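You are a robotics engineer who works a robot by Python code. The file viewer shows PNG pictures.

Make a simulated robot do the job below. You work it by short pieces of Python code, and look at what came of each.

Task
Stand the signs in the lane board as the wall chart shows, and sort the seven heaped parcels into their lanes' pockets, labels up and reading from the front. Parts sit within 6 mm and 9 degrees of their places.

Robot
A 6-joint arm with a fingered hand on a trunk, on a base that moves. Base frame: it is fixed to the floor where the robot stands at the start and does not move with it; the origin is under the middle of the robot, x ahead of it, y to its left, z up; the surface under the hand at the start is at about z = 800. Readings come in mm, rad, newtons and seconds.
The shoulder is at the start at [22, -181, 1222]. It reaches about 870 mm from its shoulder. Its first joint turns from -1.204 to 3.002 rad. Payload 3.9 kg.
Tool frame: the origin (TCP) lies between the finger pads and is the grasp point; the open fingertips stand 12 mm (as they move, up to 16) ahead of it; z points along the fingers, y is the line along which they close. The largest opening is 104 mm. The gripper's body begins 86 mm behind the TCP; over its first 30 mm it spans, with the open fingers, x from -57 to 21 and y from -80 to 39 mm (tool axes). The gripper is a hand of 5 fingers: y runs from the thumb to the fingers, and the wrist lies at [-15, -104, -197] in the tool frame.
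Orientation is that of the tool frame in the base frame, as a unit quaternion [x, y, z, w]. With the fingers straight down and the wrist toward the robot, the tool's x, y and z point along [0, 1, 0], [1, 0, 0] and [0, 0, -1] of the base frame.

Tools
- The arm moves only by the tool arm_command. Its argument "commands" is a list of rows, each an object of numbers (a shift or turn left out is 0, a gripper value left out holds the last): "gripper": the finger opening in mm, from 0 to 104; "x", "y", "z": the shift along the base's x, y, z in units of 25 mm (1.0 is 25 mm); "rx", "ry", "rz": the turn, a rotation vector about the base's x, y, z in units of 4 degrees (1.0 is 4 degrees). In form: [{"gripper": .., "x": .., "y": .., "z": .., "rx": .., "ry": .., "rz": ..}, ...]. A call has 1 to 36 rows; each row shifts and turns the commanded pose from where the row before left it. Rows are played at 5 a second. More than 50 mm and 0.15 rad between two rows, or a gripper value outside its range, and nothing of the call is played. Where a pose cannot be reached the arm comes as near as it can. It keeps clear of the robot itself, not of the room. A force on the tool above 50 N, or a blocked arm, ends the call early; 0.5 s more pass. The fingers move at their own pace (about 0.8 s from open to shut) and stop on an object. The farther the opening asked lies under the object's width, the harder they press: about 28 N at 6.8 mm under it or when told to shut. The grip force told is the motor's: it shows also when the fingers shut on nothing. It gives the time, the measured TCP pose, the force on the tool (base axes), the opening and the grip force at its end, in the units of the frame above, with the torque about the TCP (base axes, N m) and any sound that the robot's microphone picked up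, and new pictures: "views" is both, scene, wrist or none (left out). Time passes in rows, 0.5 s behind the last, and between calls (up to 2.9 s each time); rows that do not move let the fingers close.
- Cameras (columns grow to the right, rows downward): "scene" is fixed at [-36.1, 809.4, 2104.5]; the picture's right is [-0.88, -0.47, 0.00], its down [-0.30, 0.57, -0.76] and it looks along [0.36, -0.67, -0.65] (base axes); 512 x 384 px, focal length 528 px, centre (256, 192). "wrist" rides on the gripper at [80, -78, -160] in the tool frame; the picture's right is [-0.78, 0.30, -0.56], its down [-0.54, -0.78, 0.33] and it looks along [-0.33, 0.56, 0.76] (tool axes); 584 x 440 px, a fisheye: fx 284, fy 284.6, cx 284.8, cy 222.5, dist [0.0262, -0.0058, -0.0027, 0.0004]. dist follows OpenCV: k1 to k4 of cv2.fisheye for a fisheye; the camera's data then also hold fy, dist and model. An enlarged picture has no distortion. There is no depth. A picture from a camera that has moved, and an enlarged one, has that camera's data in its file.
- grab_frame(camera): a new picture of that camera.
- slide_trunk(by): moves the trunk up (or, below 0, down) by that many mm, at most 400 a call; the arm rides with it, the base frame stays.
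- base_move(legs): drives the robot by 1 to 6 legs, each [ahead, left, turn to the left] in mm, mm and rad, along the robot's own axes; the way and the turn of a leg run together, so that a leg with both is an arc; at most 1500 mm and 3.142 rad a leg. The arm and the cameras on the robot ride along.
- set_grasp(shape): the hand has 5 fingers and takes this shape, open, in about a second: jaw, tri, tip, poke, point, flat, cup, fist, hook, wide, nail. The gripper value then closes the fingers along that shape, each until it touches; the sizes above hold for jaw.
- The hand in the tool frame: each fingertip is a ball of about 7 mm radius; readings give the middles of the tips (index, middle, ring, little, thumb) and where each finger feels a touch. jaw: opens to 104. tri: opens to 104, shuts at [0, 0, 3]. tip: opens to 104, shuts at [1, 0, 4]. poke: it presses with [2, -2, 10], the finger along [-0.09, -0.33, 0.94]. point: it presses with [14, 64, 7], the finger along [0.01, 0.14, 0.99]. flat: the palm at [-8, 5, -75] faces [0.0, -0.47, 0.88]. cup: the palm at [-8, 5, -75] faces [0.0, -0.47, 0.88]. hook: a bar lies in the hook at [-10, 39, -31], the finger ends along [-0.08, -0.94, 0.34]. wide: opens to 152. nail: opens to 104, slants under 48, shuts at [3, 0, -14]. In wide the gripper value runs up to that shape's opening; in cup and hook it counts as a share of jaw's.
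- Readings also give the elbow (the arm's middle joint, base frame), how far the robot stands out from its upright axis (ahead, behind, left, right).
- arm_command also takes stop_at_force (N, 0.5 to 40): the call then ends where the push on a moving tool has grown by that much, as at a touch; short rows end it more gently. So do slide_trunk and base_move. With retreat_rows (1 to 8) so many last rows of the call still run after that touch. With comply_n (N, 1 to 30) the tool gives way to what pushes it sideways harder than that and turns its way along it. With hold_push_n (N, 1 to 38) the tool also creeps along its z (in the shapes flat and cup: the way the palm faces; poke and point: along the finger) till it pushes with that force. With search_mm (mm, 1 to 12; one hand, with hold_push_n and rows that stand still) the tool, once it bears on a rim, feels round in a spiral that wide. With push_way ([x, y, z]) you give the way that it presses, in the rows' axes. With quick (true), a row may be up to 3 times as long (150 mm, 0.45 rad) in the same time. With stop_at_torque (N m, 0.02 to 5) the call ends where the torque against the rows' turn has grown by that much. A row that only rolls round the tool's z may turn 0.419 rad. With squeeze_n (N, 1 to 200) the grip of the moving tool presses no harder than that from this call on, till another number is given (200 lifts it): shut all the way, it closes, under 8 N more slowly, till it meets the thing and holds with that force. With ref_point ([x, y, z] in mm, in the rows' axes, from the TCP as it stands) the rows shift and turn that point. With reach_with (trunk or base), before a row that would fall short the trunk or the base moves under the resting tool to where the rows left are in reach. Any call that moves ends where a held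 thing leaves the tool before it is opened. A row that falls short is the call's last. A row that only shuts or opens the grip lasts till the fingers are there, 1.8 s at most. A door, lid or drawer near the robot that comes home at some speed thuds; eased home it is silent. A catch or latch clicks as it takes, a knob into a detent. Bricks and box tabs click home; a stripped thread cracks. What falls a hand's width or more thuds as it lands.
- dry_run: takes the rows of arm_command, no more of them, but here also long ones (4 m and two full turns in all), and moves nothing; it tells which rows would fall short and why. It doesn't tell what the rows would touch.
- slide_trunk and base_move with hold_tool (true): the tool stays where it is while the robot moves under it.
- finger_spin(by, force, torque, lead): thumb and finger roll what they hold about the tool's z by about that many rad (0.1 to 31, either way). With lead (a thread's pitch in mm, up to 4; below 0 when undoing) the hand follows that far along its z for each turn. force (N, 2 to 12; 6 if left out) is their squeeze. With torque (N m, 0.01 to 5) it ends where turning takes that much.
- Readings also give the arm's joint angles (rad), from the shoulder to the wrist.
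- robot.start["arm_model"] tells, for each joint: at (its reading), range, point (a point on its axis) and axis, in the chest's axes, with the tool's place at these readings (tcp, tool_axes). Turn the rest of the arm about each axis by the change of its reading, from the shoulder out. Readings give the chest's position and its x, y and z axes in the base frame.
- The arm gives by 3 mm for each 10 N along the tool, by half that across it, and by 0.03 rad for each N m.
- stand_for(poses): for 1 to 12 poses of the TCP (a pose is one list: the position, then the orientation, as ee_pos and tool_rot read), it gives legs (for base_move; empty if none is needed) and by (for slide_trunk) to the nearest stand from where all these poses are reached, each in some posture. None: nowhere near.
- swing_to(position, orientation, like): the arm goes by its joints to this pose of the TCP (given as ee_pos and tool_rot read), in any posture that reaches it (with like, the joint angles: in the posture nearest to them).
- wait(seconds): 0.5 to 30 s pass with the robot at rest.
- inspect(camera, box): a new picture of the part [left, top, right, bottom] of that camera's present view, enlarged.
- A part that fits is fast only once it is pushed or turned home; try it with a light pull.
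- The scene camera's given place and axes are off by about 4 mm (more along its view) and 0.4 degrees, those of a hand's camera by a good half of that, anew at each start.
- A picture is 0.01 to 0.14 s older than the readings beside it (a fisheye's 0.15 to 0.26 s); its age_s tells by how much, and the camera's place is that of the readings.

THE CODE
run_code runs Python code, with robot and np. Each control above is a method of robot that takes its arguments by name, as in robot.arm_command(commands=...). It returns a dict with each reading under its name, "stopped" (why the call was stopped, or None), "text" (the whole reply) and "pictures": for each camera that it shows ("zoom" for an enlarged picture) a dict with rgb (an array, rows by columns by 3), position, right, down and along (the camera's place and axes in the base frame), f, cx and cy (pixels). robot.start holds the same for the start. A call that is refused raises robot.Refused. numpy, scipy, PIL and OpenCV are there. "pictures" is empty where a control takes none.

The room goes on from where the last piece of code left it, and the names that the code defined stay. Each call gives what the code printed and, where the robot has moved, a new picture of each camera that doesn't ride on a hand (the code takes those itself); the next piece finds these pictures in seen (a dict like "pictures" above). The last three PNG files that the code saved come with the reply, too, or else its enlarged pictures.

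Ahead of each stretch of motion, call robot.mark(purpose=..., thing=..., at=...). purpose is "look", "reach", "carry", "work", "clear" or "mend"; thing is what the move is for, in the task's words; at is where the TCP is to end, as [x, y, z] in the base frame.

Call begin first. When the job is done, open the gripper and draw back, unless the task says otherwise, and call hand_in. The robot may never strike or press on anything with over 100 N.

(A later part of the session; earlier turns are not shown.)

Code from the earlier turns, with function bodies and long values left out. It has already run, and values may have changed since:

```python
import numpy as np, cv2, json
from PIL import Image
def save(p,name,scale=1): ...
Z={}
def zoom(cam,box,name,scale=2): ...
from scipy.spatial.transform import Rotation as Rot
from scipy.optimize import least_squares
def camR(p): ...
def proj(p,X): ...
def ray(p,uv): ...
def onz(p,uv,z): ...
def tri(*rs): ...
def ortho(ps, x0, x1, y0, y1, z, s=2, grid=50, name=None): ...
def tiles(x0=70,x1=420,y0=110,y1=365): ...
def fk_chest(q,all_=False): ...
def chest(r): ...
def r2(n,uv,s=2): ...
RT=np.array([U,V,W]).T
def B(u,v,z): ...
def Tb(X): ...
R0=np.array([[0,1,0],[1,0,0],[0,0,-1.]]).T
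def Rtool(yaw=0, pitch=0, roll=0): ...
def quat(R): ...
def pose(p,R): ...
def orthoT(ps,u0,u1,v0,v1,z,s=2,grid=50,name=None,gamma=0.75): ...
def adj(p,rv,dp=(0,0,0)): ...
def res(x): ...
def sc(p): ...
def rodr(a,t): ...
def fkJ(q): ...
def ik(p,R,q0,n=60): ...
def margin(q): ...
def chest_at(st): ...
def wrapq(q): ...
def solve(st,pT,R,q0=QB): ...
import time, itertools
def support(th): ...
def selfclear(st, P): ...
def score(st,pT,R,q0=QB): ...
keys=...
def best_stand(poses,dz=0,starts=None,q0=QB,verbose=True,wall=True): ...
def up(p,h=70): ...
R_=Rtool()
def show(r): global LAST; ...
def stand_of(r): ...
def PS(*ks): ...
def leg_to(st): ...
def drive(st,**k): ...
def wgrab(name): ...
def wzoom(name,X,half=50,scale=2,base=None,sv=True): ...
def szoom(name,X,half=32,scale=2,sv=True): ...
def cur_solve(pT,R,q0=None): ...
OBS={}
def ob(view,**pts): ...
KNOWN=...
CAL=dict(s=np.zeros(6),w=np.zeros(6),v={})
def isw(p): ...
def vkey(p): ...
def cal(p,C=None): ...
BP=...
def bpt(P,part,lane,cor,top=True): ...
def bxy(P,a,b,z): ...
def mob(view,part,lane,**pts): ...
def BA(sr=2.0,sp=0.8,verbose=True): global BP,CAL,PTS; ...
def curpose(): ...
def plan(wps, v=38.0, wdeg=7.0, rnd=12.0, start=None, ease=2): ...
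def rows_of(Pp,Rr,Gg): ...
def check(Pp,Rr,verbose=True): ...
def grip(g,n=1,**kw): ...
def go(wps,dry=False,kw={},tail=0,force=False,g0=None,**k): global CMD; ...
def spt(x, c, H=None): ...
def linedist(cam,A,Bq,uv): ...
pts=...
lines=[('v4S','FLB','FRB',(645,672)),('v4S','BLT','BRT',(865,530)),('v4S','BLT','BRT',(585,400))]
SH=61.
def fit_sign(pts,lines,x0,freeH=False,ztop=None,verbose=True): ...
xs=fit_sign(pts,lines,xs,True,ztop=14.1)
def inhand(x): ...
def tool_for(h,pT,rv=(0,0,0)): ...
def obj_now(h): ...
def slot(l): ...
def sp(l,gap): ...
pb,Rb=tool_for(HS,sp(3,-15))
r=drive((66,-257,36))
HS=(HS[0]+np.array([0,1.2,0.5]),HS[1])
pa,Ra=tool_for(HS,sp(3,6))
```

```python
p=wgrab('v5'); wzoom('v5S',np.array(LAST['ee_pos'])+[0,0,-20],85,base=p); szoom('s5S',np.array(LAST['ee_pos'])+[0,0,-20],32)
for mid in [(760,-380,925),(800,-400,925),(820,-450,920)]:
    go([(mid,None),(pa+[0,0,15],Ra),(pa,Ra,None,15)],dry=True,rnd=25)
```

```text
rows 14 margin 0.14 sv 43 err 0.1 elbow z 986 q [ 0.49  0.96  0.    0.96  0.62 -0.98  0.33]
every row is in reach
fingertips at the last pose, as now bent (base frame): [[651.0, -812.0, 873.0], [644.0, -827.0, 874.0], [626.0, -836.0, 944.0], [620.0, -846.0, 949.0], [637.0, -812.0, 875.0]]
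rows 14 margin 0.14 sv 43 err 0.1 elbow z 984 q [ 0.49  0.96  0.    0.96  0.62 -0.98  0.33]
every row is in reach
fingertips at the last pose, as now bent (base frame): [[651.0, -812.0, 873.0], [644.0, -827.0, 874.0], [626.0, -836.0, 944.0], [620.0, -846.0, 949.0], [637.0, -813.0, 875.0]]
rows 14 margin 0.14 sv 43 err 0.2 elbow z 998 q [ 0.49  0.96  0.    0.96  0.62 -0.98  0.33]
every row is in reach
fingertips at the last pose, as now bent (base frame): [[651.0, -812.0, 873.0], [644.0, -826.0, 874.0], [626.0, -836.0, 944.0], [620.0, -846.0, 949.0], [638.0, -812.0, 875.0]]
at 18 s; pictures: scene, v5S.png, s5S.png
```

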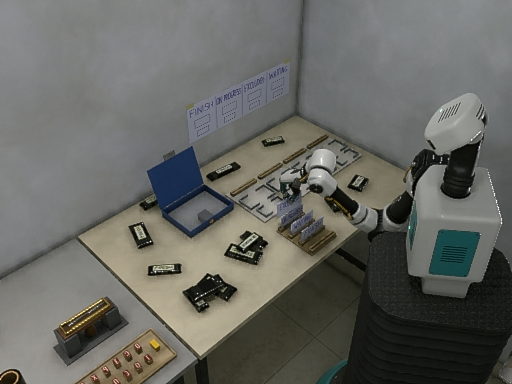

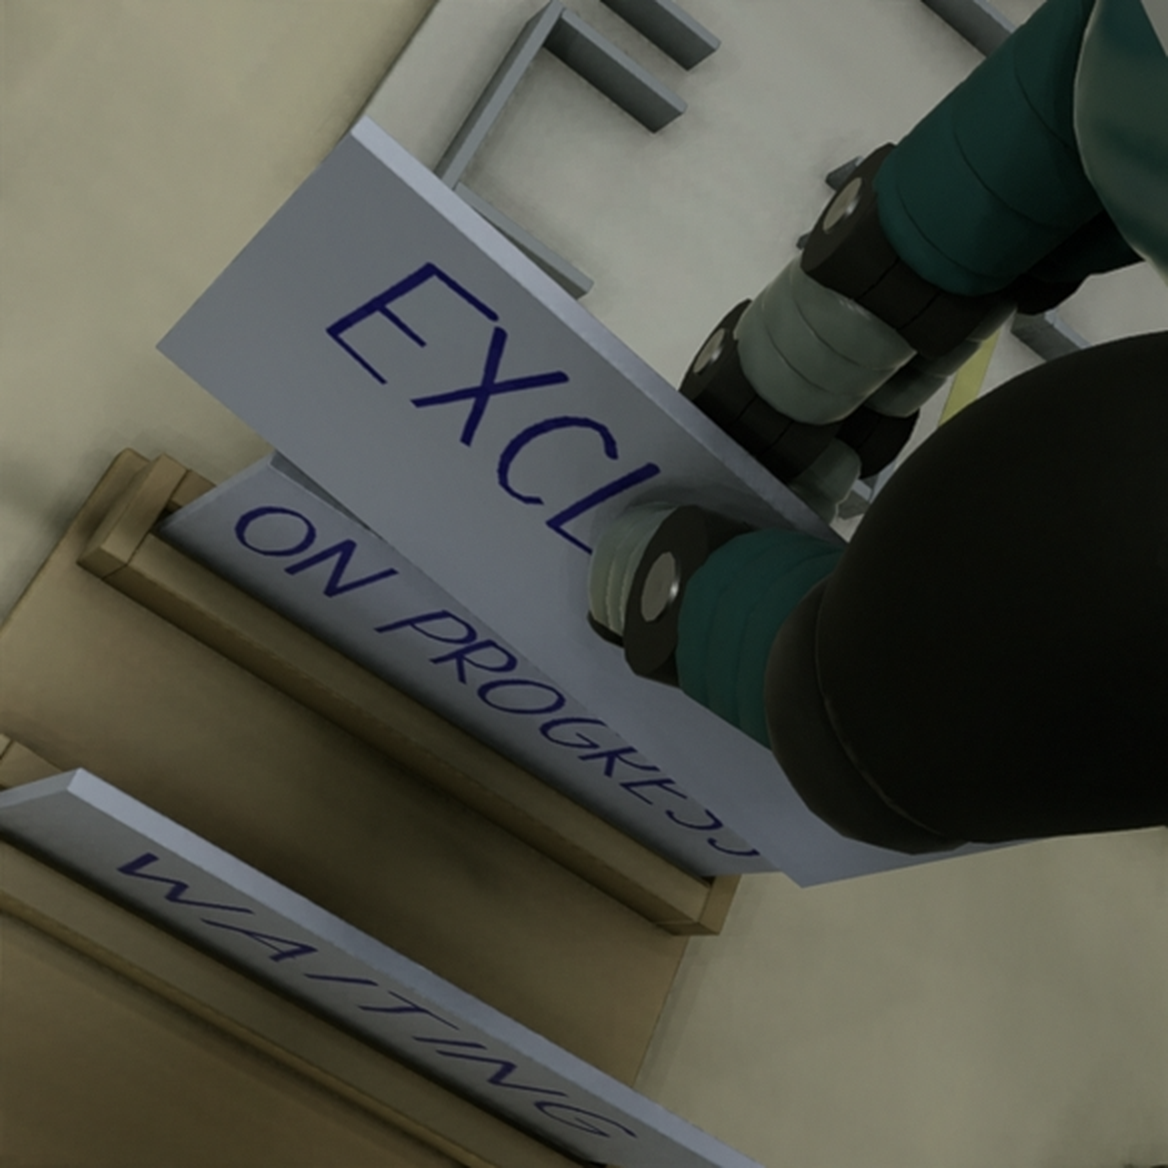

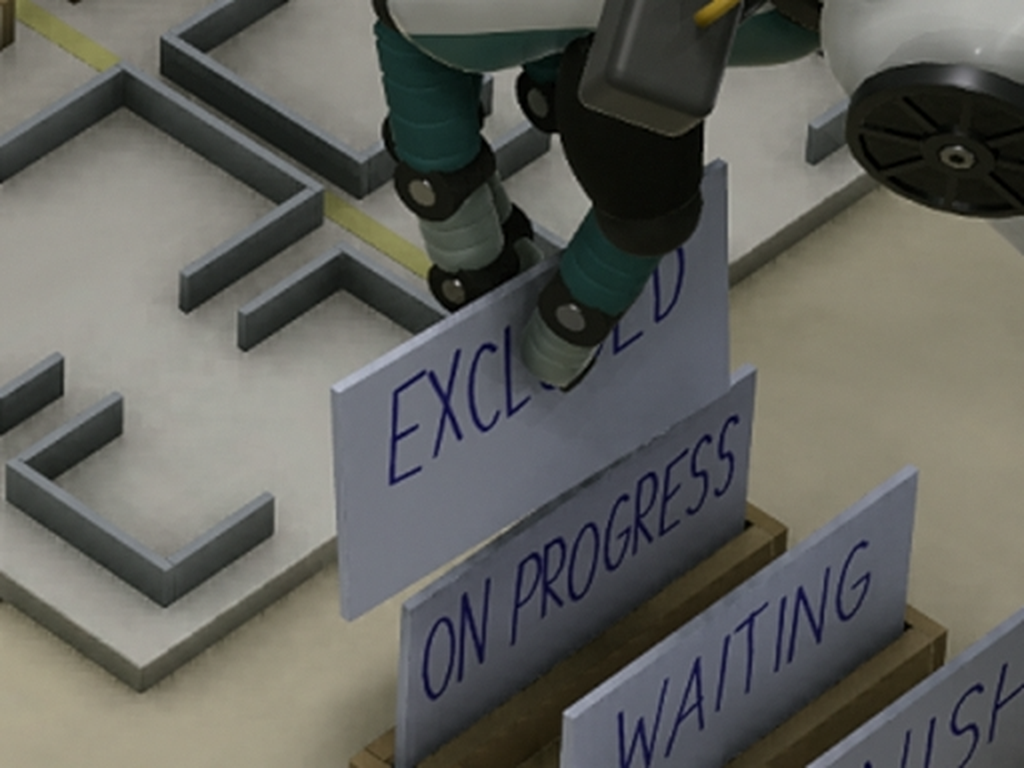

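```python
pts=[('v5S','FLT',(350,132)),('v5S','BLT',(365,116)),('v5S','FLB',(157,347)),('v5S','FRB',(804,887)),('s5S','FLT',(340,391)),('s5S','BLT',(331,385)),('s5S','FLB',(350,622)),('s5S','FRT',(727,165))]
lines=[('v5S','BLT','BRT',(835,530)),('v5S','FRB','FRT',(1040,841))]
p0,_=curpose()
xs=fit_sign(pts,lines,np.r_[p0+[0,0,14],0,0,0],True,ztop=14.1); HS=inhand(xs); print(HS[0],np.degrees(Rot.from_matrix(R0@HS[1]).as_rotvec()))
print(2*proj(cal(Z['v5S']),PTS['Wl']),(70,792),2*proj(cal(Z['s5S']),PTS['Wl']),(574,717),2*proj(cal(Z['s5S']),PTS['Ol']),(411,609))
print(2*proj(cal(Z['v5S']),bpt(BP,'sm',1,'BL')),(555,0))
```

```text
sign [ 595.55 -263.36  949.19   -2.42    3.58   -7.5    61.24] res [-0.5  0.6  0.6 -0.7  0.1  0.3 -0.1 -0.2 -0.6  0.1 -0.6 -0.  -0.  -1.6  2.6 -0.   0.1  0.1  0.   2.7 -0.7] tips [ 6.3  9.9 -4.3]
[  1.78  -1.79 -13.38] [ -2.43   3.64 -12.15]
[ 85.1  777.92] (70, 792) [572.29 717.82] (574, 717) [411.37 610.04] (411, 609)
[560.05  -2.02] (555, 0)
at 18 s; pictures: none, as the robot has not moved
```

```python
ims=[]
for i in range(4):
    r=robot.inspect(camera='wrist',box=[140,200,340,400]); ims.append(np.asarray(r['pictures']['zoom']['rgb'])); time.sleep(0.3)
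    print(r['text'][:200])
Image.fromarray(np.vstack([np.hstack(ims[:2]),np.hstack(ims[2:])]).astype(np.uint8)).save('seq.png')
print(LAST['text'])
```

```text
2.35 times; it has an f, cx and cy of its own
2.35 times; it has an f, cx and cy of its own
2.35 times; it has an f, cx and cy of its own
2.35 times; it has an f, cx and cy of its own
t: 18.5
ee_pos: [490.9, -431.5, 935.8]
tool_rot: [0.781, 0.624, 0.001, -0.001]
wrist_force: [0.5, -0.1, -0.4]
moment: [0.01, -0.02, -0.01]
width: 0.0
finger_force: 19.9
shape: tri
fingertips: [[7.1, 4.7, 5.3], [-8.4, 5.1, 4.1], [-24.9, -5.3, -66.2], [-37.3, -6.2, -70.7], [2.1, -7.1, 2.0]]
touch: [[7.6, 0.9, 3.9], [-7.0, 0.7, 3.0], -, -, [1.7, -2.0, 3.4]]
joint angles: [0.223, 0.244, 0.0, 2.246, -0.098, -1.868, 0.52]
elbow: [173.4, -473.3, 913.5]
trunk travel left (down, up): [-327.0, 130.0]
robot x, y, heading: [-12.8, -259.7, 0.328]
stands out: [465.0, 320.0, 284.0, 389.0]
chest position: [-29.7, -268.6, 1222.5]
chest axes: [[0.9462, 0.3203, -0.0466], [-0.3205, 0.9472, 0.0025], [0.045, 0.0126, 0.9989]]
at 18 s; pictures: seq.png
```

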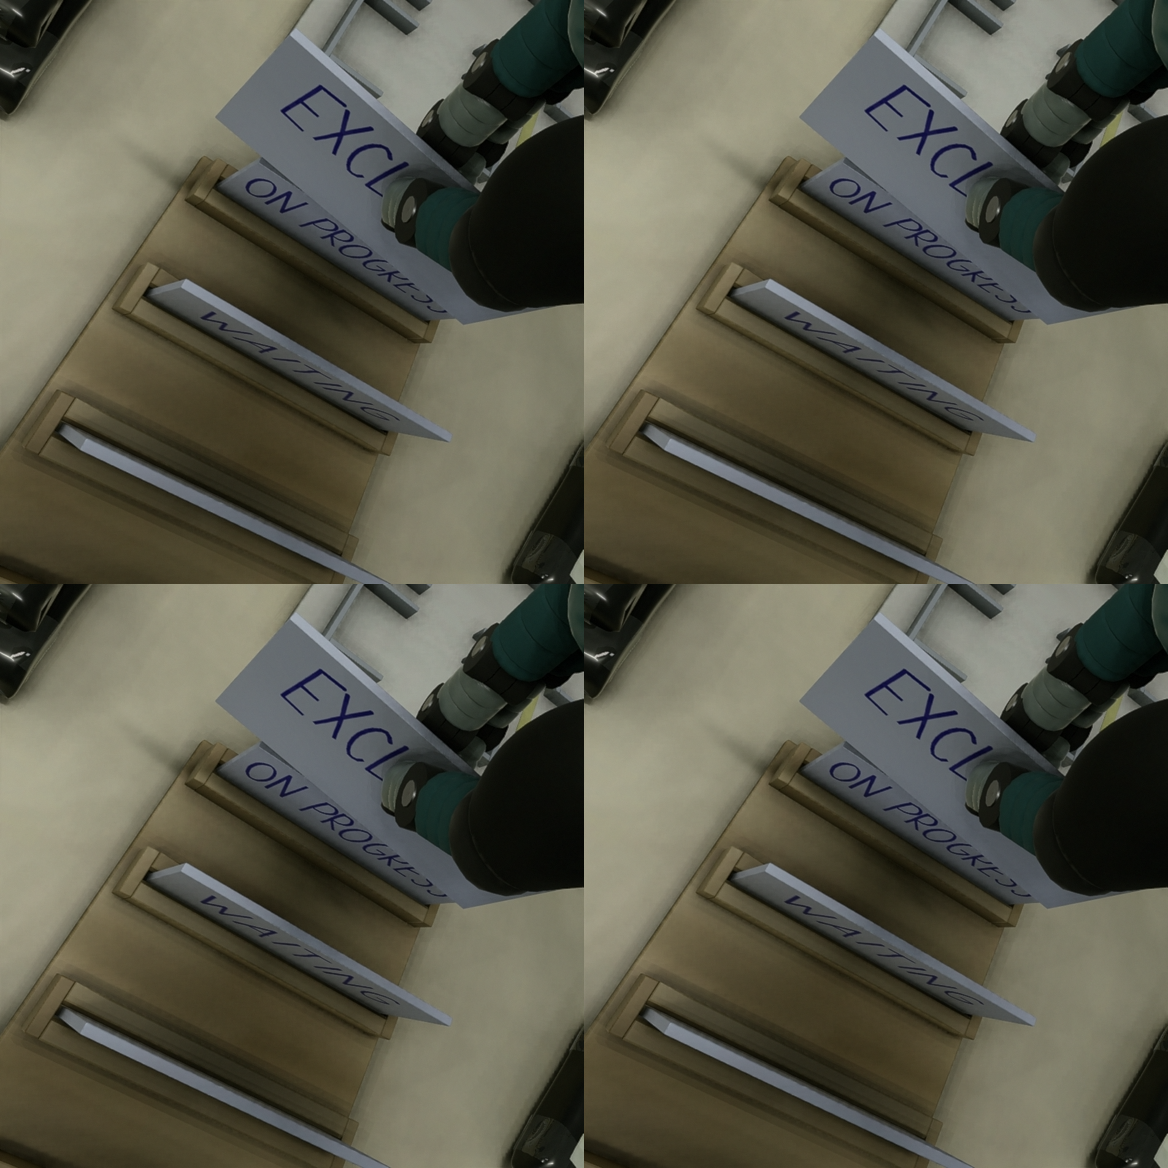

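```python
for i in range(4):
    r=robot.wait(seconds=0.5); LAST=r; print(r['t'],r['fingertips'][:2],r['fingertips'][4],r['finger_force'],r['touch'])
```

```text
19.0 [[9.8, 4.3, 4.0], [-5.9, 5.9, 3.9]] [2.1, -7.1, 2.0] 19.9 [[9.7, 0.1, 4.1], [-5.8, 1.0, 3.8], None, None, [3.2, -3.1, 3.4]]
19.5 [[9.7, 5.1, 3.8], [-5.9, 5.9, 3.9]] [2.1, -7.1, 2.0] 19.9 [[8.7, -1.0, 4.1], [-6.1, 1.1, 2.9], None, None, [1.9, -1.6, 2.9]]
20.0 [[6.7, 6.6, 4.7], [-6.4, 5.1, 3.0]] [2.1, -7.1, 2.0] 20.0 [[7.0, 2.0, 4.5], [-6.5, 0.1, 2.4], None, None, [2.1, -2.1, 3.8]]
20.5 [[6.6, 5.9, 3.5], [-6.4, 5.1, 3.0]] [2.1, -7.1, 2.0] 19.9 [[8.2, 1.3, 4.3], [-5.4, 0.2, 2.8], None, None, [1.8, -1.8, 2.9]]
at 21 s; pictures: scene
```

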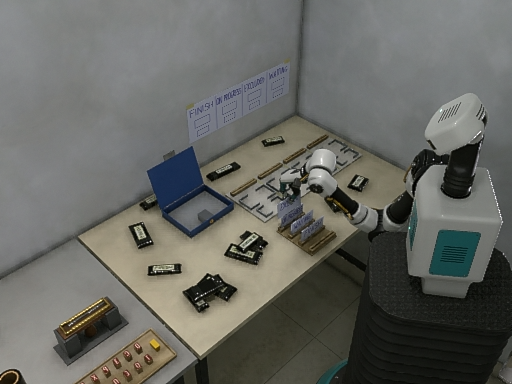

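```python
def watch(n=4,box=[190,200,340,350]):
    global LAST
    ims=[]
    for i in range(n):
        r=robot.wait(seconds=0.5); LAST=r; print(r['t'],r['fingertips'][:2],r['fingertips'][4],r['finger_force'])
        ims.append(np.asarray(robot.inspect(camera='wrist',box=box)['pictures']['zoom']['rgb']))
    return ims
a=[np.asarray(robot.inspect(camera='wrist',box=[190,200,340,350])['pictures']['zoom']['rgb'])]
r=grip(0,2,squeeze_n=7)
ims=a+watch(3)
Image.fromarray(np.vstack([np.hstack(ims[:2]),np.hstack(ims[2:])]).astype(np.uint8)).save('seq.png')
```

```text
t 21.4 stop: None | T [ 597.5 -265.1  935.8] ZYX [ 4.6 -0.1  0.3] F [ 0.3 -0.5  0.1] M [ 0.01 -0.01 -0.02] w 0.0 gf 7.8 q [ 0.22  0.25  0.    2.25 -0.1  -1.87  0.52]
    mean force : [0.12, -0.14, -0.25]
    touch : [[9.1, 1.0, 4.2], [-8.8, 0.1, 3.5], None, None, [0.2, -2.0, 2.5]]
    joints allow a turn about the tool's z of : [0.698, -2.094]
[[9.4, 6.3, 4.4], [-9.1, 4.5, 2.5], [-24.9, -5.3, -66.2], [-37.3, -6.2, -70.7], [0.5, -8.3, 3.5]]
21.9 [[9.6, 4.3, 5.2], [-8.3, 5.6, 3.9]] [-0.4, -7.9, 3.5] 7.0
22.4 [[8.2, 4.3, 4.1], [-8.3, 5.6, 3.9]] [-0.4, -7.9, 3.5] 6.5
22.9 [[8.2, 4.3, 4.1], [-8.3, 5.6, 3.9]] [-0.4, -7.9, 3.5] 6.7
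at 23 s; pictures: scene, seq.png
```

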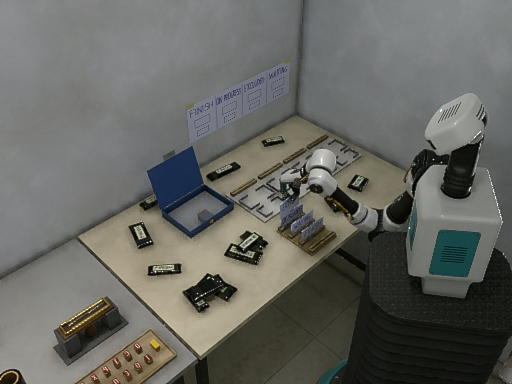

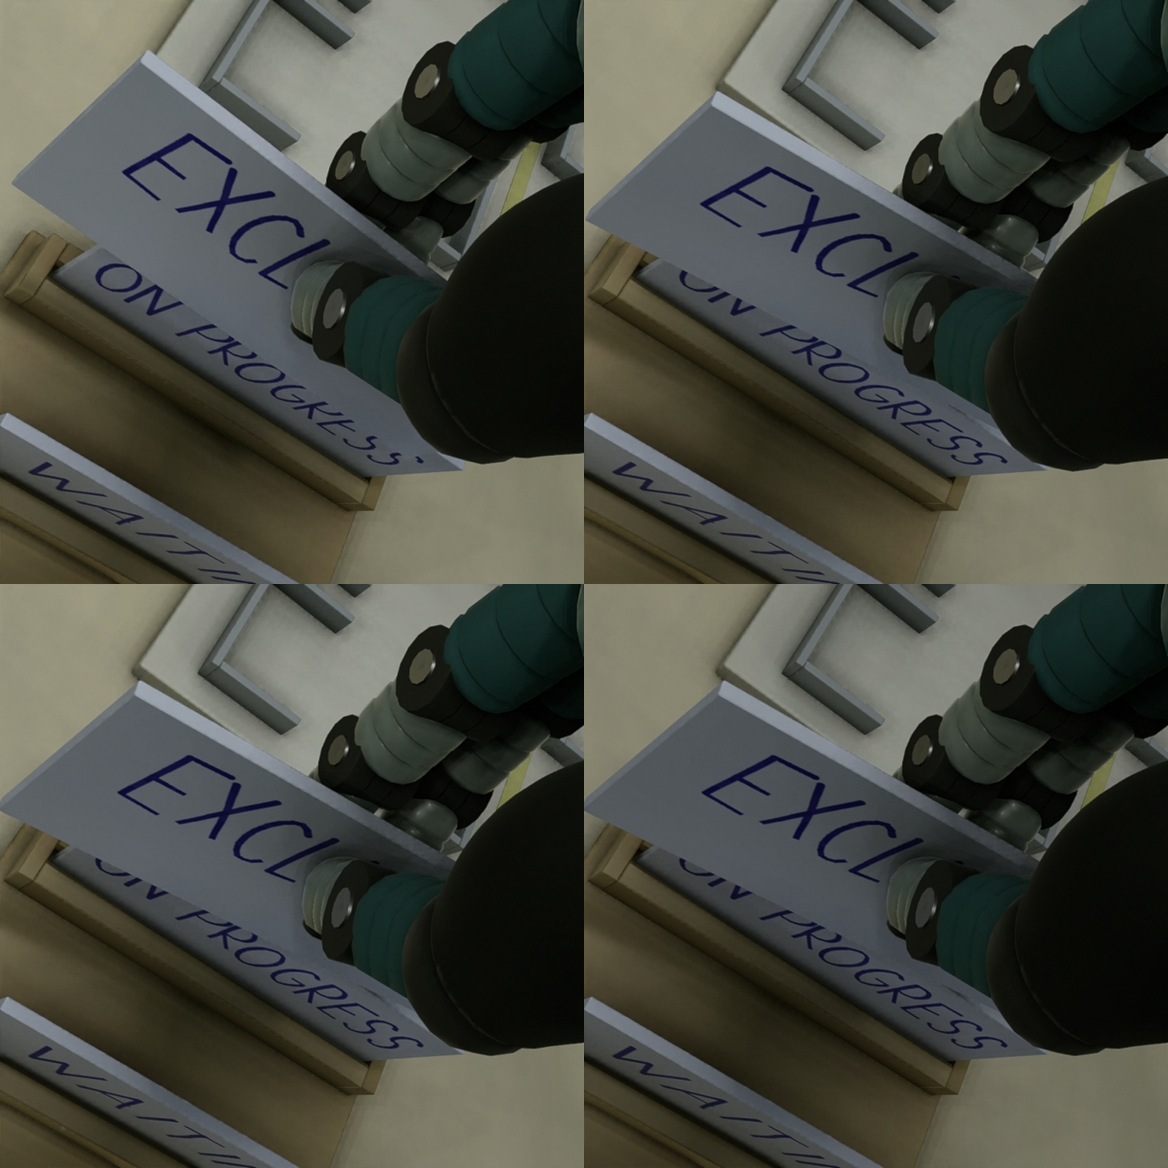

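```python
p=wgrab('v6'); wzoom('v6S',np.array(LAST['ee_pos'])+[0,0,-20],85,base=p); szoom('s6S',np.array(LAST['ee_pos'])+[0,0,-20],32)
```

```text
at 23 s; pictures: v6S.png, s6S.png
```

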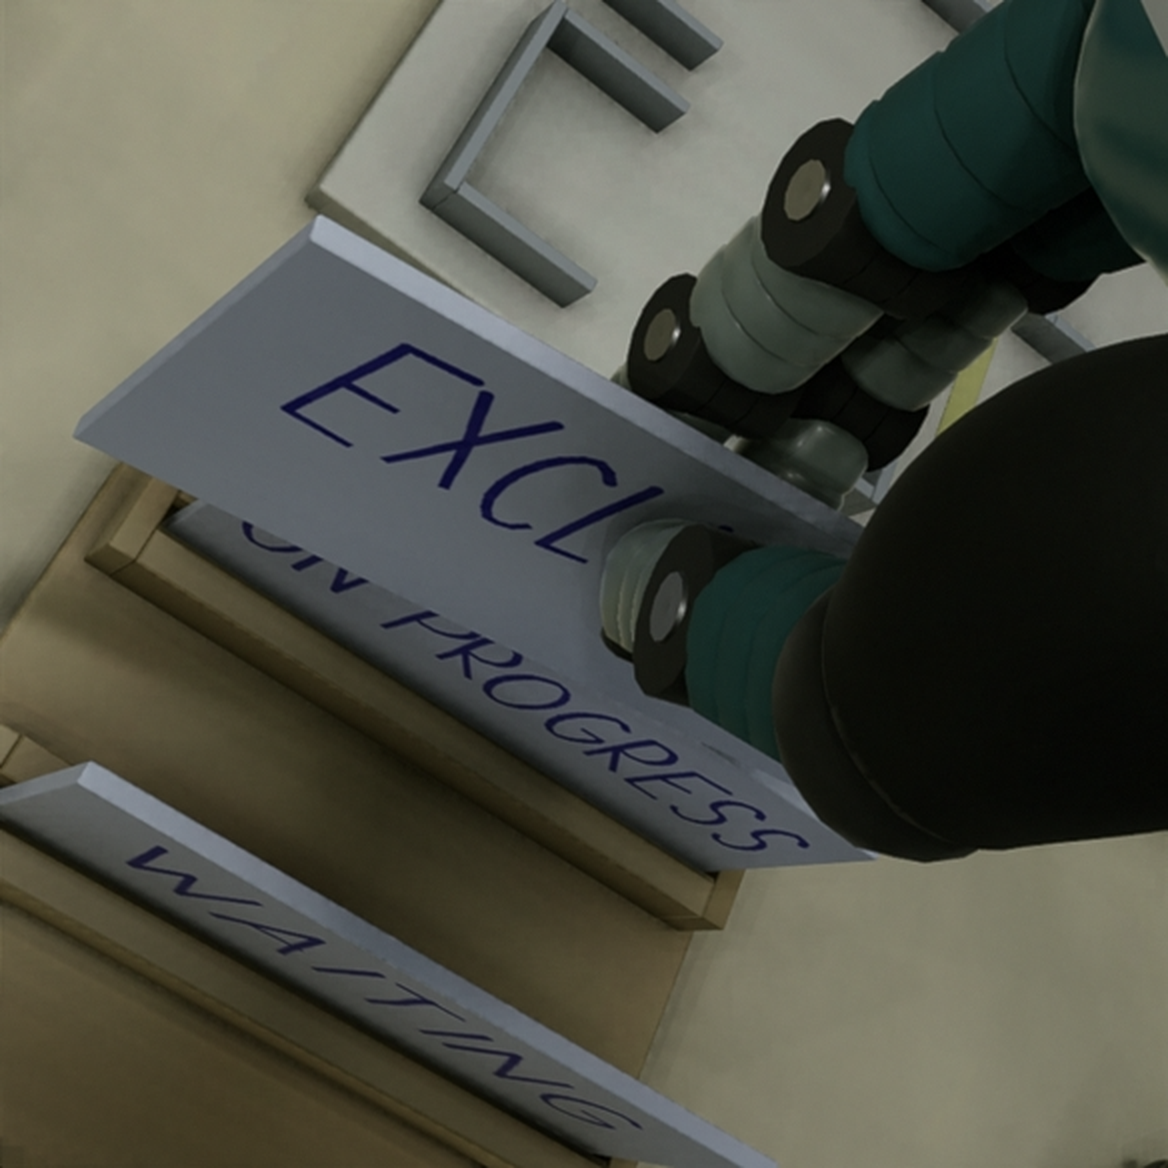

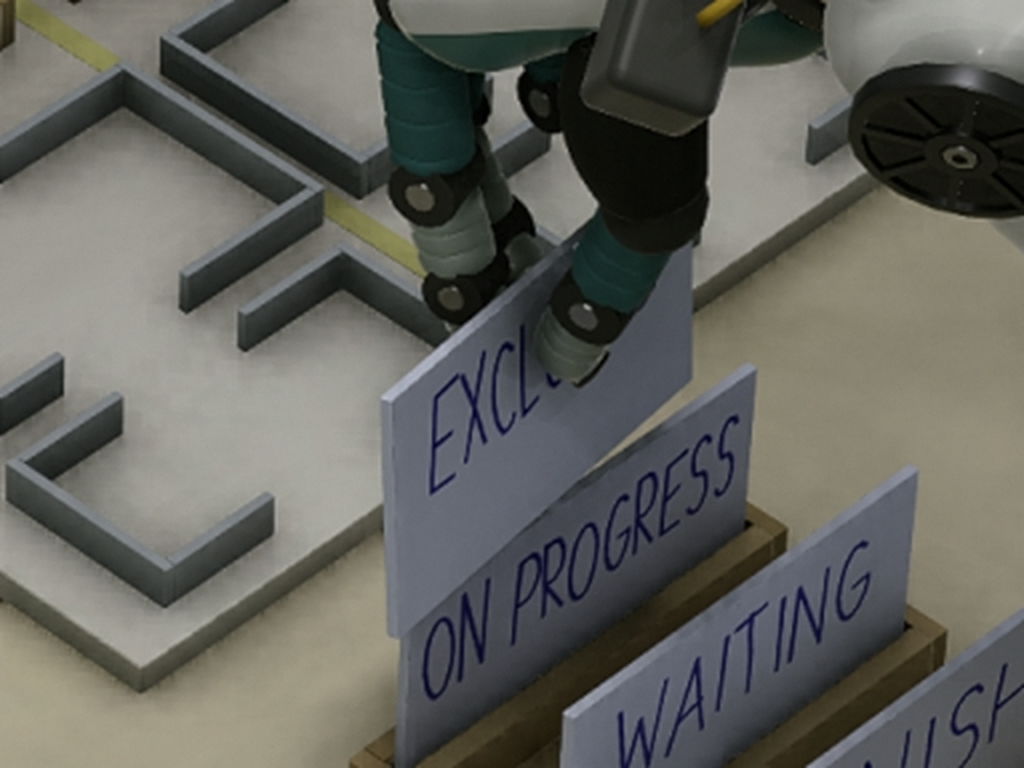

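```python
ob('v6S',Wl=(77,784),bFL=(318,187),bFLb=(305,201),Or=(870,859)); mob('v6S','sm',1,FL=(445,180),FLb=(420,202)); ob('s6S',Wl=(574,717),Wr=(918,471),Or=(756,369),bFL=(141,670))
BA(verbose=False); print(CAL['w'],CAL['v'][vkey(Z['v6S'])],{k:round(float(v),2) for k,v in BP.items()})
pts=[('v6S','FLT',(310,238)),('v6S','BLT',(319,214)),('v6S','FLB',(75,436)),('v6S','BLB',(81,419)),('s6S','FLT',(393,402)),('s6S','BLT',(382,397)),('s6S','FLB',(398,638)),('s6S','FRB',(692,379))]
lines=[('v6S','BLT','BRT',(860,525)),('v6S','BLT','BRT',(610,380)),('v6S','FLB','FRB',(365,580)),('s6S','FRB','FRT',(692,260))]
p0,_=curpose()
xs=fit_sign(pts,lines,np.r_[p0+[0,0,14],0,0,0],True,ztop=14.1); HS=inhand(xs); print(HS[0],np.degrees(Rot.from_matrix(R0@HS[1]).as_rotvec()))
pa,Ra=tool_for(HS,sp(3,6)); print(pa)
CMD=None
r=go([((770,-390,925),None),(pa+[0,0,15],Ra),(pa,Ra,None,12)],rnd=25,tail=1)
p=wgrab('v7'); wzoom('v7S',np.array(LAST['ee_pos'])+[0,0,-25],85,base=p); szoom('s7S',np.array(LAST['ee_pos'])+[0,0,-25],32)
```

```text
[ 0.41 -3.42  1.66 -0.96  0.11 -0.26] [ 0.05 -0.16 -0.54  0.21 -0.17  0.18] {'u0': 855.83, 'v0': -513.95, 'yaw': -0.07, 'zt': 811.01, 'pitch': 144.41, 'Ls': 123.85, 'Ws': 16.97, 'Hs': 14.2, 'ab': -74.92, 'Lb': 131.78, 'Wb': 66.95, 'hw': 10.46, 'as_': -149.56, 'Lm': 109.62, 'Wm': 50.83}
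sign [ 596.51 -265.1   948.6     2.24    5.78    8.02   61.54] res [-0.5  0.5  0.5 -0.4 -1.2  1.   1.2 -1.5  0.  -0.1 -0.1 -0.   0.2  0.2  0.2  0.2  0.4 -0.1  0.  -0.2  0.1  1.5 -1.3] tips [ 7.3  7.6 -5.4]
[  0.21  -0.9  -12.8 ] [2.22 5.74 3.36]
[ 857.89 -586.95  879.58]
rows 14 margin 0.15 sv 46 err 0.1 elbow z 989 q [ 0.36  1.01  0.    1.05  0.68 -0.88  0.33]
t 27.0 stop: None | T [ 857.9 -589.3  878.8] ZYX [-3.3 -5.8 -2.3] F [-0.3 -0.4 -0.5] M [ 0.   -0.01  0.  ] w 0.0 gf 7.0 q [ 0.31  1.03  0.    1.1   0.68 -0.88  0.38]
    touch : [[8.9, 0.0, 4.7], [-9.0, 0.3, 3.0], None, None, [0.3, -3.3, 3.6]]
    joints allow a turn about the tool's z of : [1.222, -0.524]
at 27 s; pictures: scene, v7S.png, s7S.png
```

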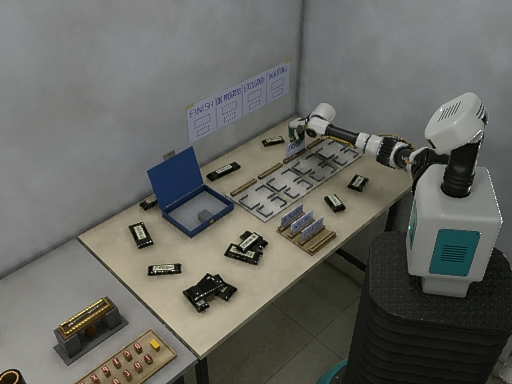

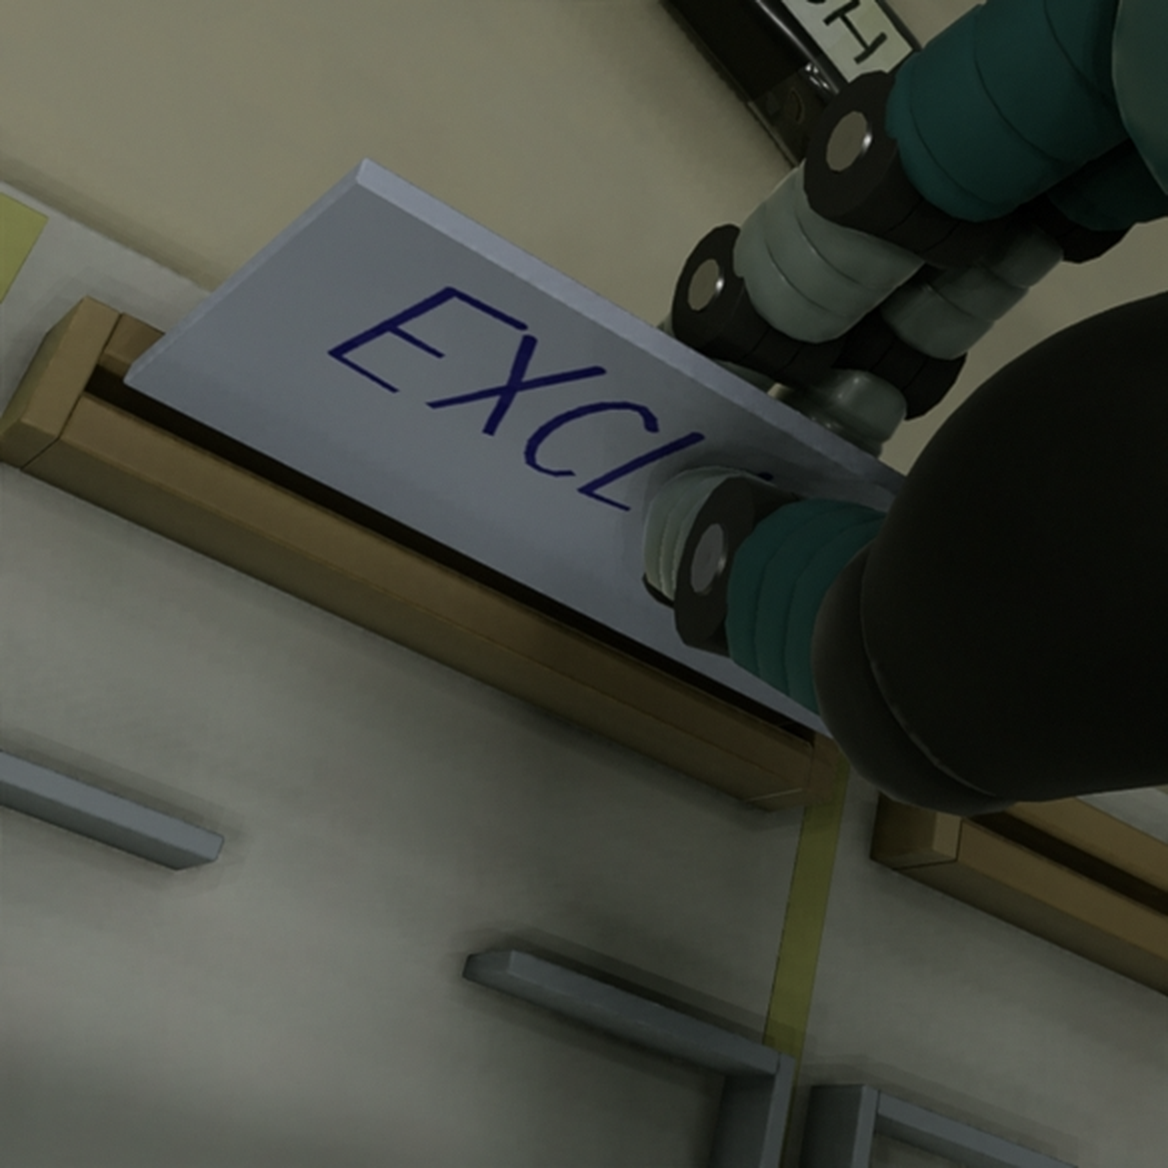

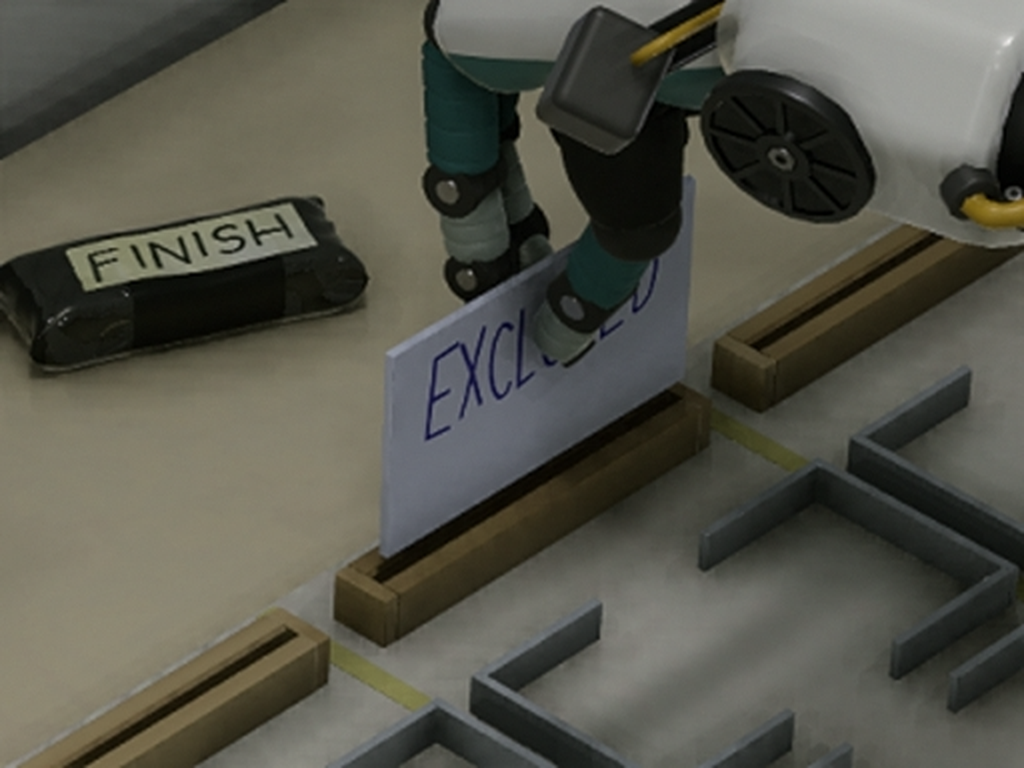

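```python
mob('v7S','blk',3,BL=(87,296),FRb=(765,811)); mob('v7S','blk',4,FLb=(871,858)); mob('v7S','big',3,BR=(796,1058)); mob('v7S','big',4,BL=(862,1084))
mob('s7S','blk',3,BL=(335,573),FLb=(389,646),FR=(711,402)); mob('s7S','blk',4,BL=(714,342),FLb=(762,411)); mob('s7S','blk',2,BR=(277,607),FR=(329,639))
BA(verbose=False); print(CAL['s'],CAL['w'],CAL['v'][vkey(Z['v7S'])],{k:round(float(v),2) for k,v in BP.items()})
zs=BP['zt']+BP['Hs']
print('slot',slot(3))
for uv in [(96,365),(84,392),(450,571),(812,745)]: print(Tb(onz(cal(Z['v7S']),np.array(uv)/2,zs)).round(1))
pts=[('v7S','FLT',(356,181)),('v7S','BLT',(365,157)),('v7S','FLB',(124,383)),('v7S','BLB',(131,365)),('s7S','FLT',(394,359)),('s7S','BLT',(386,353)),('s7S','FLB',(388,558)),('s7S','FRT',(695,179)),('s7S','FRB',(684,382))]
lines=[('v7S','BLT','BRT',(905,477)),('v7S','BLT','BRT',(657,328)),('v7S','FLB','FRB',(830,737)),('v7S','FLB','FRB',(480,563))]
SH=61.3
xs=fit_sign(pts,lines,obj_now(HS),True); print('pred',obj_now(HS))
for c in ('CLB','CRB'): print(c,Tb(spt(xs,c)).round(1))
```

```text
[-0.68  2.07 -0.08 -2.2  -1.71 -1.34] [ 0.18 -3.47  0.72 -0.9   0.14  0.02] [-0.38  0.47 -0.28 -0.59  0.24  0.08] {'u0': 857.86, 'v0': -514.93, 'yaw': 0.01, 'zt': 809.59, 'pitch': 144.84, 'Ls': 123.93, 'Ws': 17.37, 'Hs': 14.15, 'ab': -75.14, 'Lb': 132.24, 'Wb': 67.14, 'hw': 10.47, 'as_': -149.96, 'Lm': 109.97, 'Wm': 50.96}
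slot [ 857.87 -587.35  823.74]
[ 859.2 -530.1  823.7]
[ 855.5 -530.2  823.7]
[ 855.3 -582.2  823.7]
[ 855.4 -644.7  823.7]
sign [ 857.01 -587.41  892.23   -0.49    0.62   -0.68   61.23] res [-0.5  0.4  0.5 -0.1 -0.9  0.6  1.  -1.2  0.1  0.1 -0.1  0.2  0.   0.1 -0.1  0.6 -0.2 -0.5  0.8 -0.3 -0.4 -0.  -0.  -0. ] tips [ 6.2  6.6 -6.4]
pred [ 855.75 -588.47  891.42   -0.27    0.04   -0.06]
CLB [ 857.  -532.6  830.5]
CRB [ 855.7 -643.3  831.4]
at 27 s; pictures: none, as the robot has not moved
```

```python
def shift_obj(x,goalp,goalrv=(0,0,0)):
    # rigid motion that takes the measured object pose to the goal, applied to the commanded pose
    Rd=RT@(Rot.from_rotvec(np.radians(goalrv))*Rot.from_rotvec(np.radians(x[3:6])).inv()).as_matrix()@RT.T
    pm,Rm=curpose(); pc,Rc=CMD or curpose()
    pn=np.array(goalp)+Tb(Rd@(RT@(pm-x[:3]))); return pc+(pn-pm),Rd@Rc
HS=inhand(xs)
pa,Ra=shift_obj(xs,(857.4,-587.4,zs+2+SH)); print(pa,CMD[0])
r=go([(pa,Ra)],v=4,tail=1)
p=wgrab('v8'); wzoom('v8S',np.array(LAST['ee_pos'])+[0,0,-25],85,base=p); szoom('s8S',np.array(LAST['ee_pos'])+[0,0,-25],32)
```

```text
[ 858.44 -586.8   874.38] [ 857.89 -586.95  879.58]
rows 3 margin 1.04 sv 46 err 0.2 elbow z 1062 q [ 0.31  1.02  0.    1.08  0.69 -0.84  0.35]
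t 28.2 stop: None | T [ 857.5 -587.9  873.8] ZYX [-2.7 -6.3 -1.6] F [-0.5 -0.3 -0.4] M [ 0.02 -0.04  0.01] w 0.0 gf 7.2 q [ 0.29  1.03  0.    1.1   0.7  -0.85  0.38]
    touch : [[9.9, 0.0, 3.4], [-9.1, 0.8, 2.6], None, None, [0.2, -2.4, 2.7]]
    joints allow a turn about the tool's z of : [1.222, -0.524]
at 28 s; pictures: scene, v8S.png, s8S.png
```

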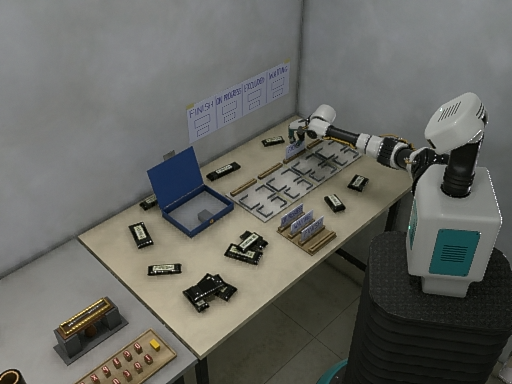

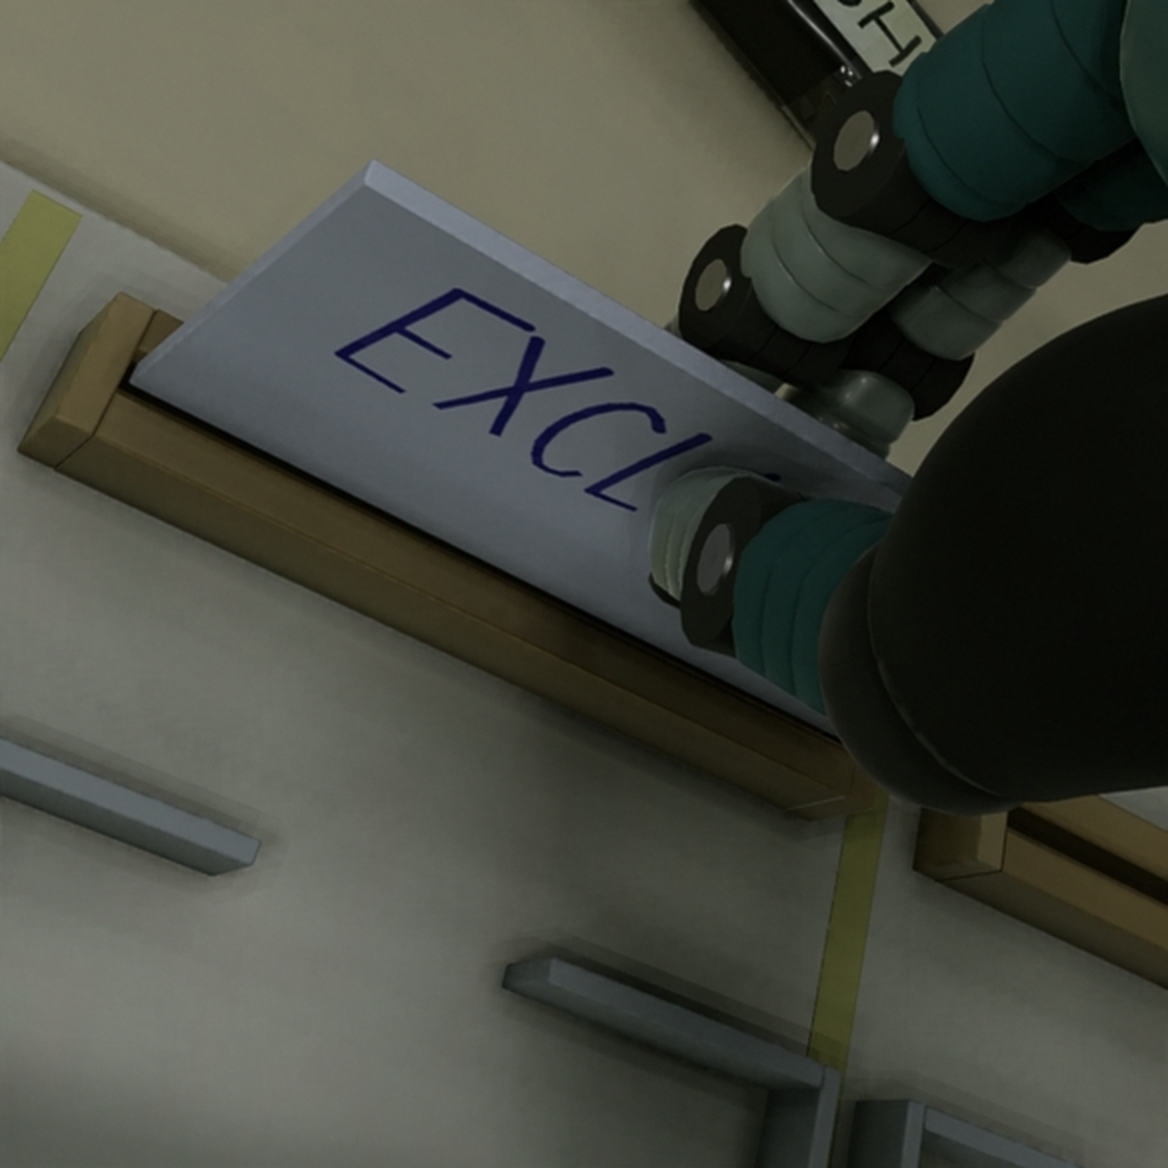

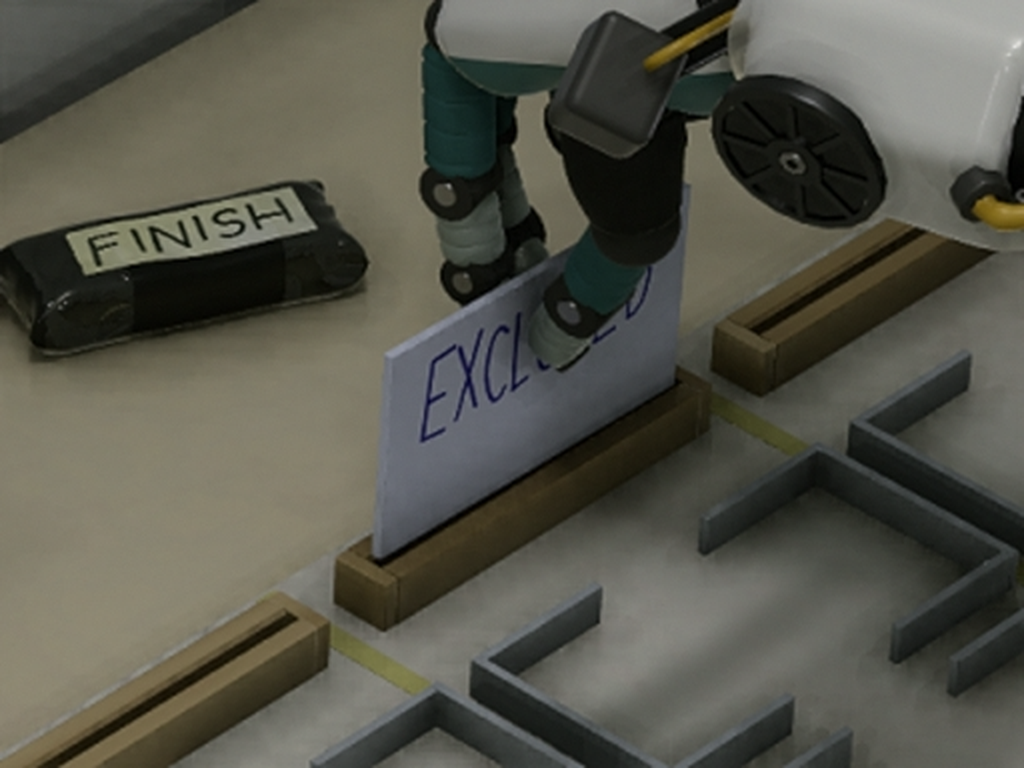

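```python
def down(d,F=2.5,step=3.,**kw):
    global CMD
    n=int(np.ceil(d/step)); r=show(robot.arm_command(commands=[dict(z=-d/n/25)]*n,stop_at_force=F,**kw))
    CMD=None if (r['stopped'] or CMD is None) else (CMD[0]-[0,0,d],CMD[1]); return r
r=down(17)
print(obj_now(HS), 'bottom',obj_now(HS)[2]-SH)
p=wgrab('v9'); wzoom('v9S',np.array(LAST['ee_pos'])+[0,0,-25],85,base=p,scale=1); szoom('s9S',np.array(LAST['ee_pos'])+[0,0,-25],32,scale=1)
```

```text
t 29.9 stop: None | T [ 858.1 -587.2  856.6] ZYX [-2.7 -6.4 -1.5] F [-0.  -0.6  1.4] M [-0.02  0.    0.03] w 0.0 gf 6.7 q [ 0.31  1.    0.    1.05  0.68 -0.82  0.35]
    touch : [[9.6, 0.3, 3.9], [-9.2, 0.9, 3.2], None, None, [0.5, -2.9, 3.1]]
    joints allow a turn about the tool's z of : [1.222, -0.524]
[ 857.01 -585.46  870.05    0.29    0.     -0.06] bottom 808.7483728769223
at 30 s; pictures: scene, v9S.png, s9S.png
```

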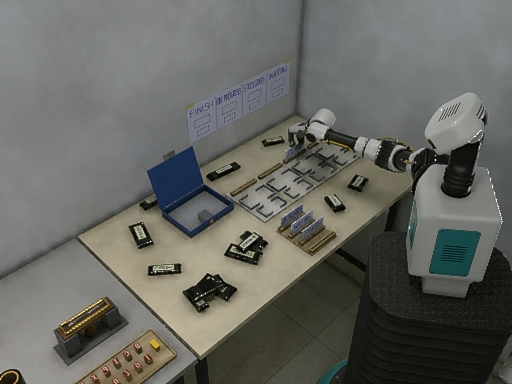

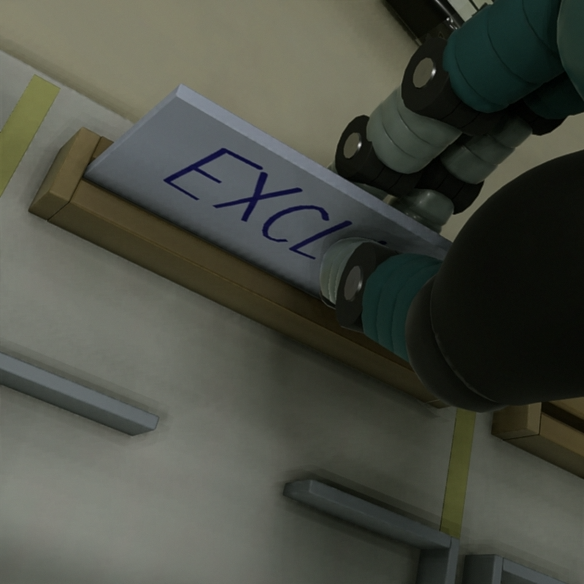

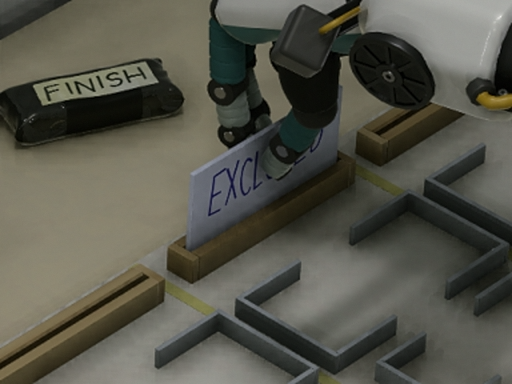

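```python
for k in 'OWF': print(k,Tb(PTS[k+'l']).round(1),Tb(PTS[k+'r']).round(1))
def rackpos(k): m=(Tb(PTS[k+'l'])+Tb(PTS[k+'r']))/2; return np.array([m[0]+1.5+0.6,m[1],854.7])
robot.mark(purpose='clear',thing='EXCLUDED sign',at=list(B(858,-587,905)))
grip(24,1)
g=rackpos('O'); print(g)
robot.mark(purpose='reach',thing='ON PROGRESS sign',at=list(B(*g)))
p0,_=CMD
r=go([(p0+[0,0,55],None,None,25),((770,-400,915),R_),(g+[0,0,55],R_),(g,R_,None,20)],rnd=12,tail=1)
p=wgrab('v10'); wzoom('v10R',B(*g)+[0,0,-5],75,base=p)
```

```text
O [ 601.3 -234.4  867.9] [ 599.7 -343.3  870.6]
W [ 554.2 -234.4  868.3] [ 553.  -343.9  870.1]
F [ 507.5 -234.6  867.9] [ 506.7 -345.   869.1]
t 31.4 stop: None | T [ 857.9 -587.7  856. ] ZYX [-2.7 -6.2 -1.5] F [0.  0.9 0. ] M [-0.   -0.02  0.  ] w 24.2 gf 0.0 q [ 0.31  0.99  0.    1.05  0.68 -0.82  0.35]
    mean force : [0.24, -0.14, 0.86]
    joints allow a turn about the tool's z of : [1.222, -0.524]
[[9.4, 18.8, 5.0], [-8.5, 19.4, 3.6], [-25.0, -6.6, -56.8], [-37.7, -7.4, -63.2], [-0.2, -20.0, 3.2]]
[ 602.6  -288.85  854.7 ]
rows 17 margin 0.25 sv 43 err 0.1 elbow z 981 q [ 0.03  0.28  0.    2.12 -0.12 -1.6   0.67]
t 36.1 stop: None | T [ 603.8 -288.9  853.8] ZYX [-0.2 -0.1 -0.1] F [ 0.8  0.5 -0.4] M [ 0.04 -0.03 -0.01] w 24.2 gf 0.1 q [ 0.04  0.28  0.    2.12 -0.12 -1.6   0.67]
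    joints allow a turn about the tool's z of : [1.047, -2.443]
at 36 s; pictures: scene, v10R.png
```

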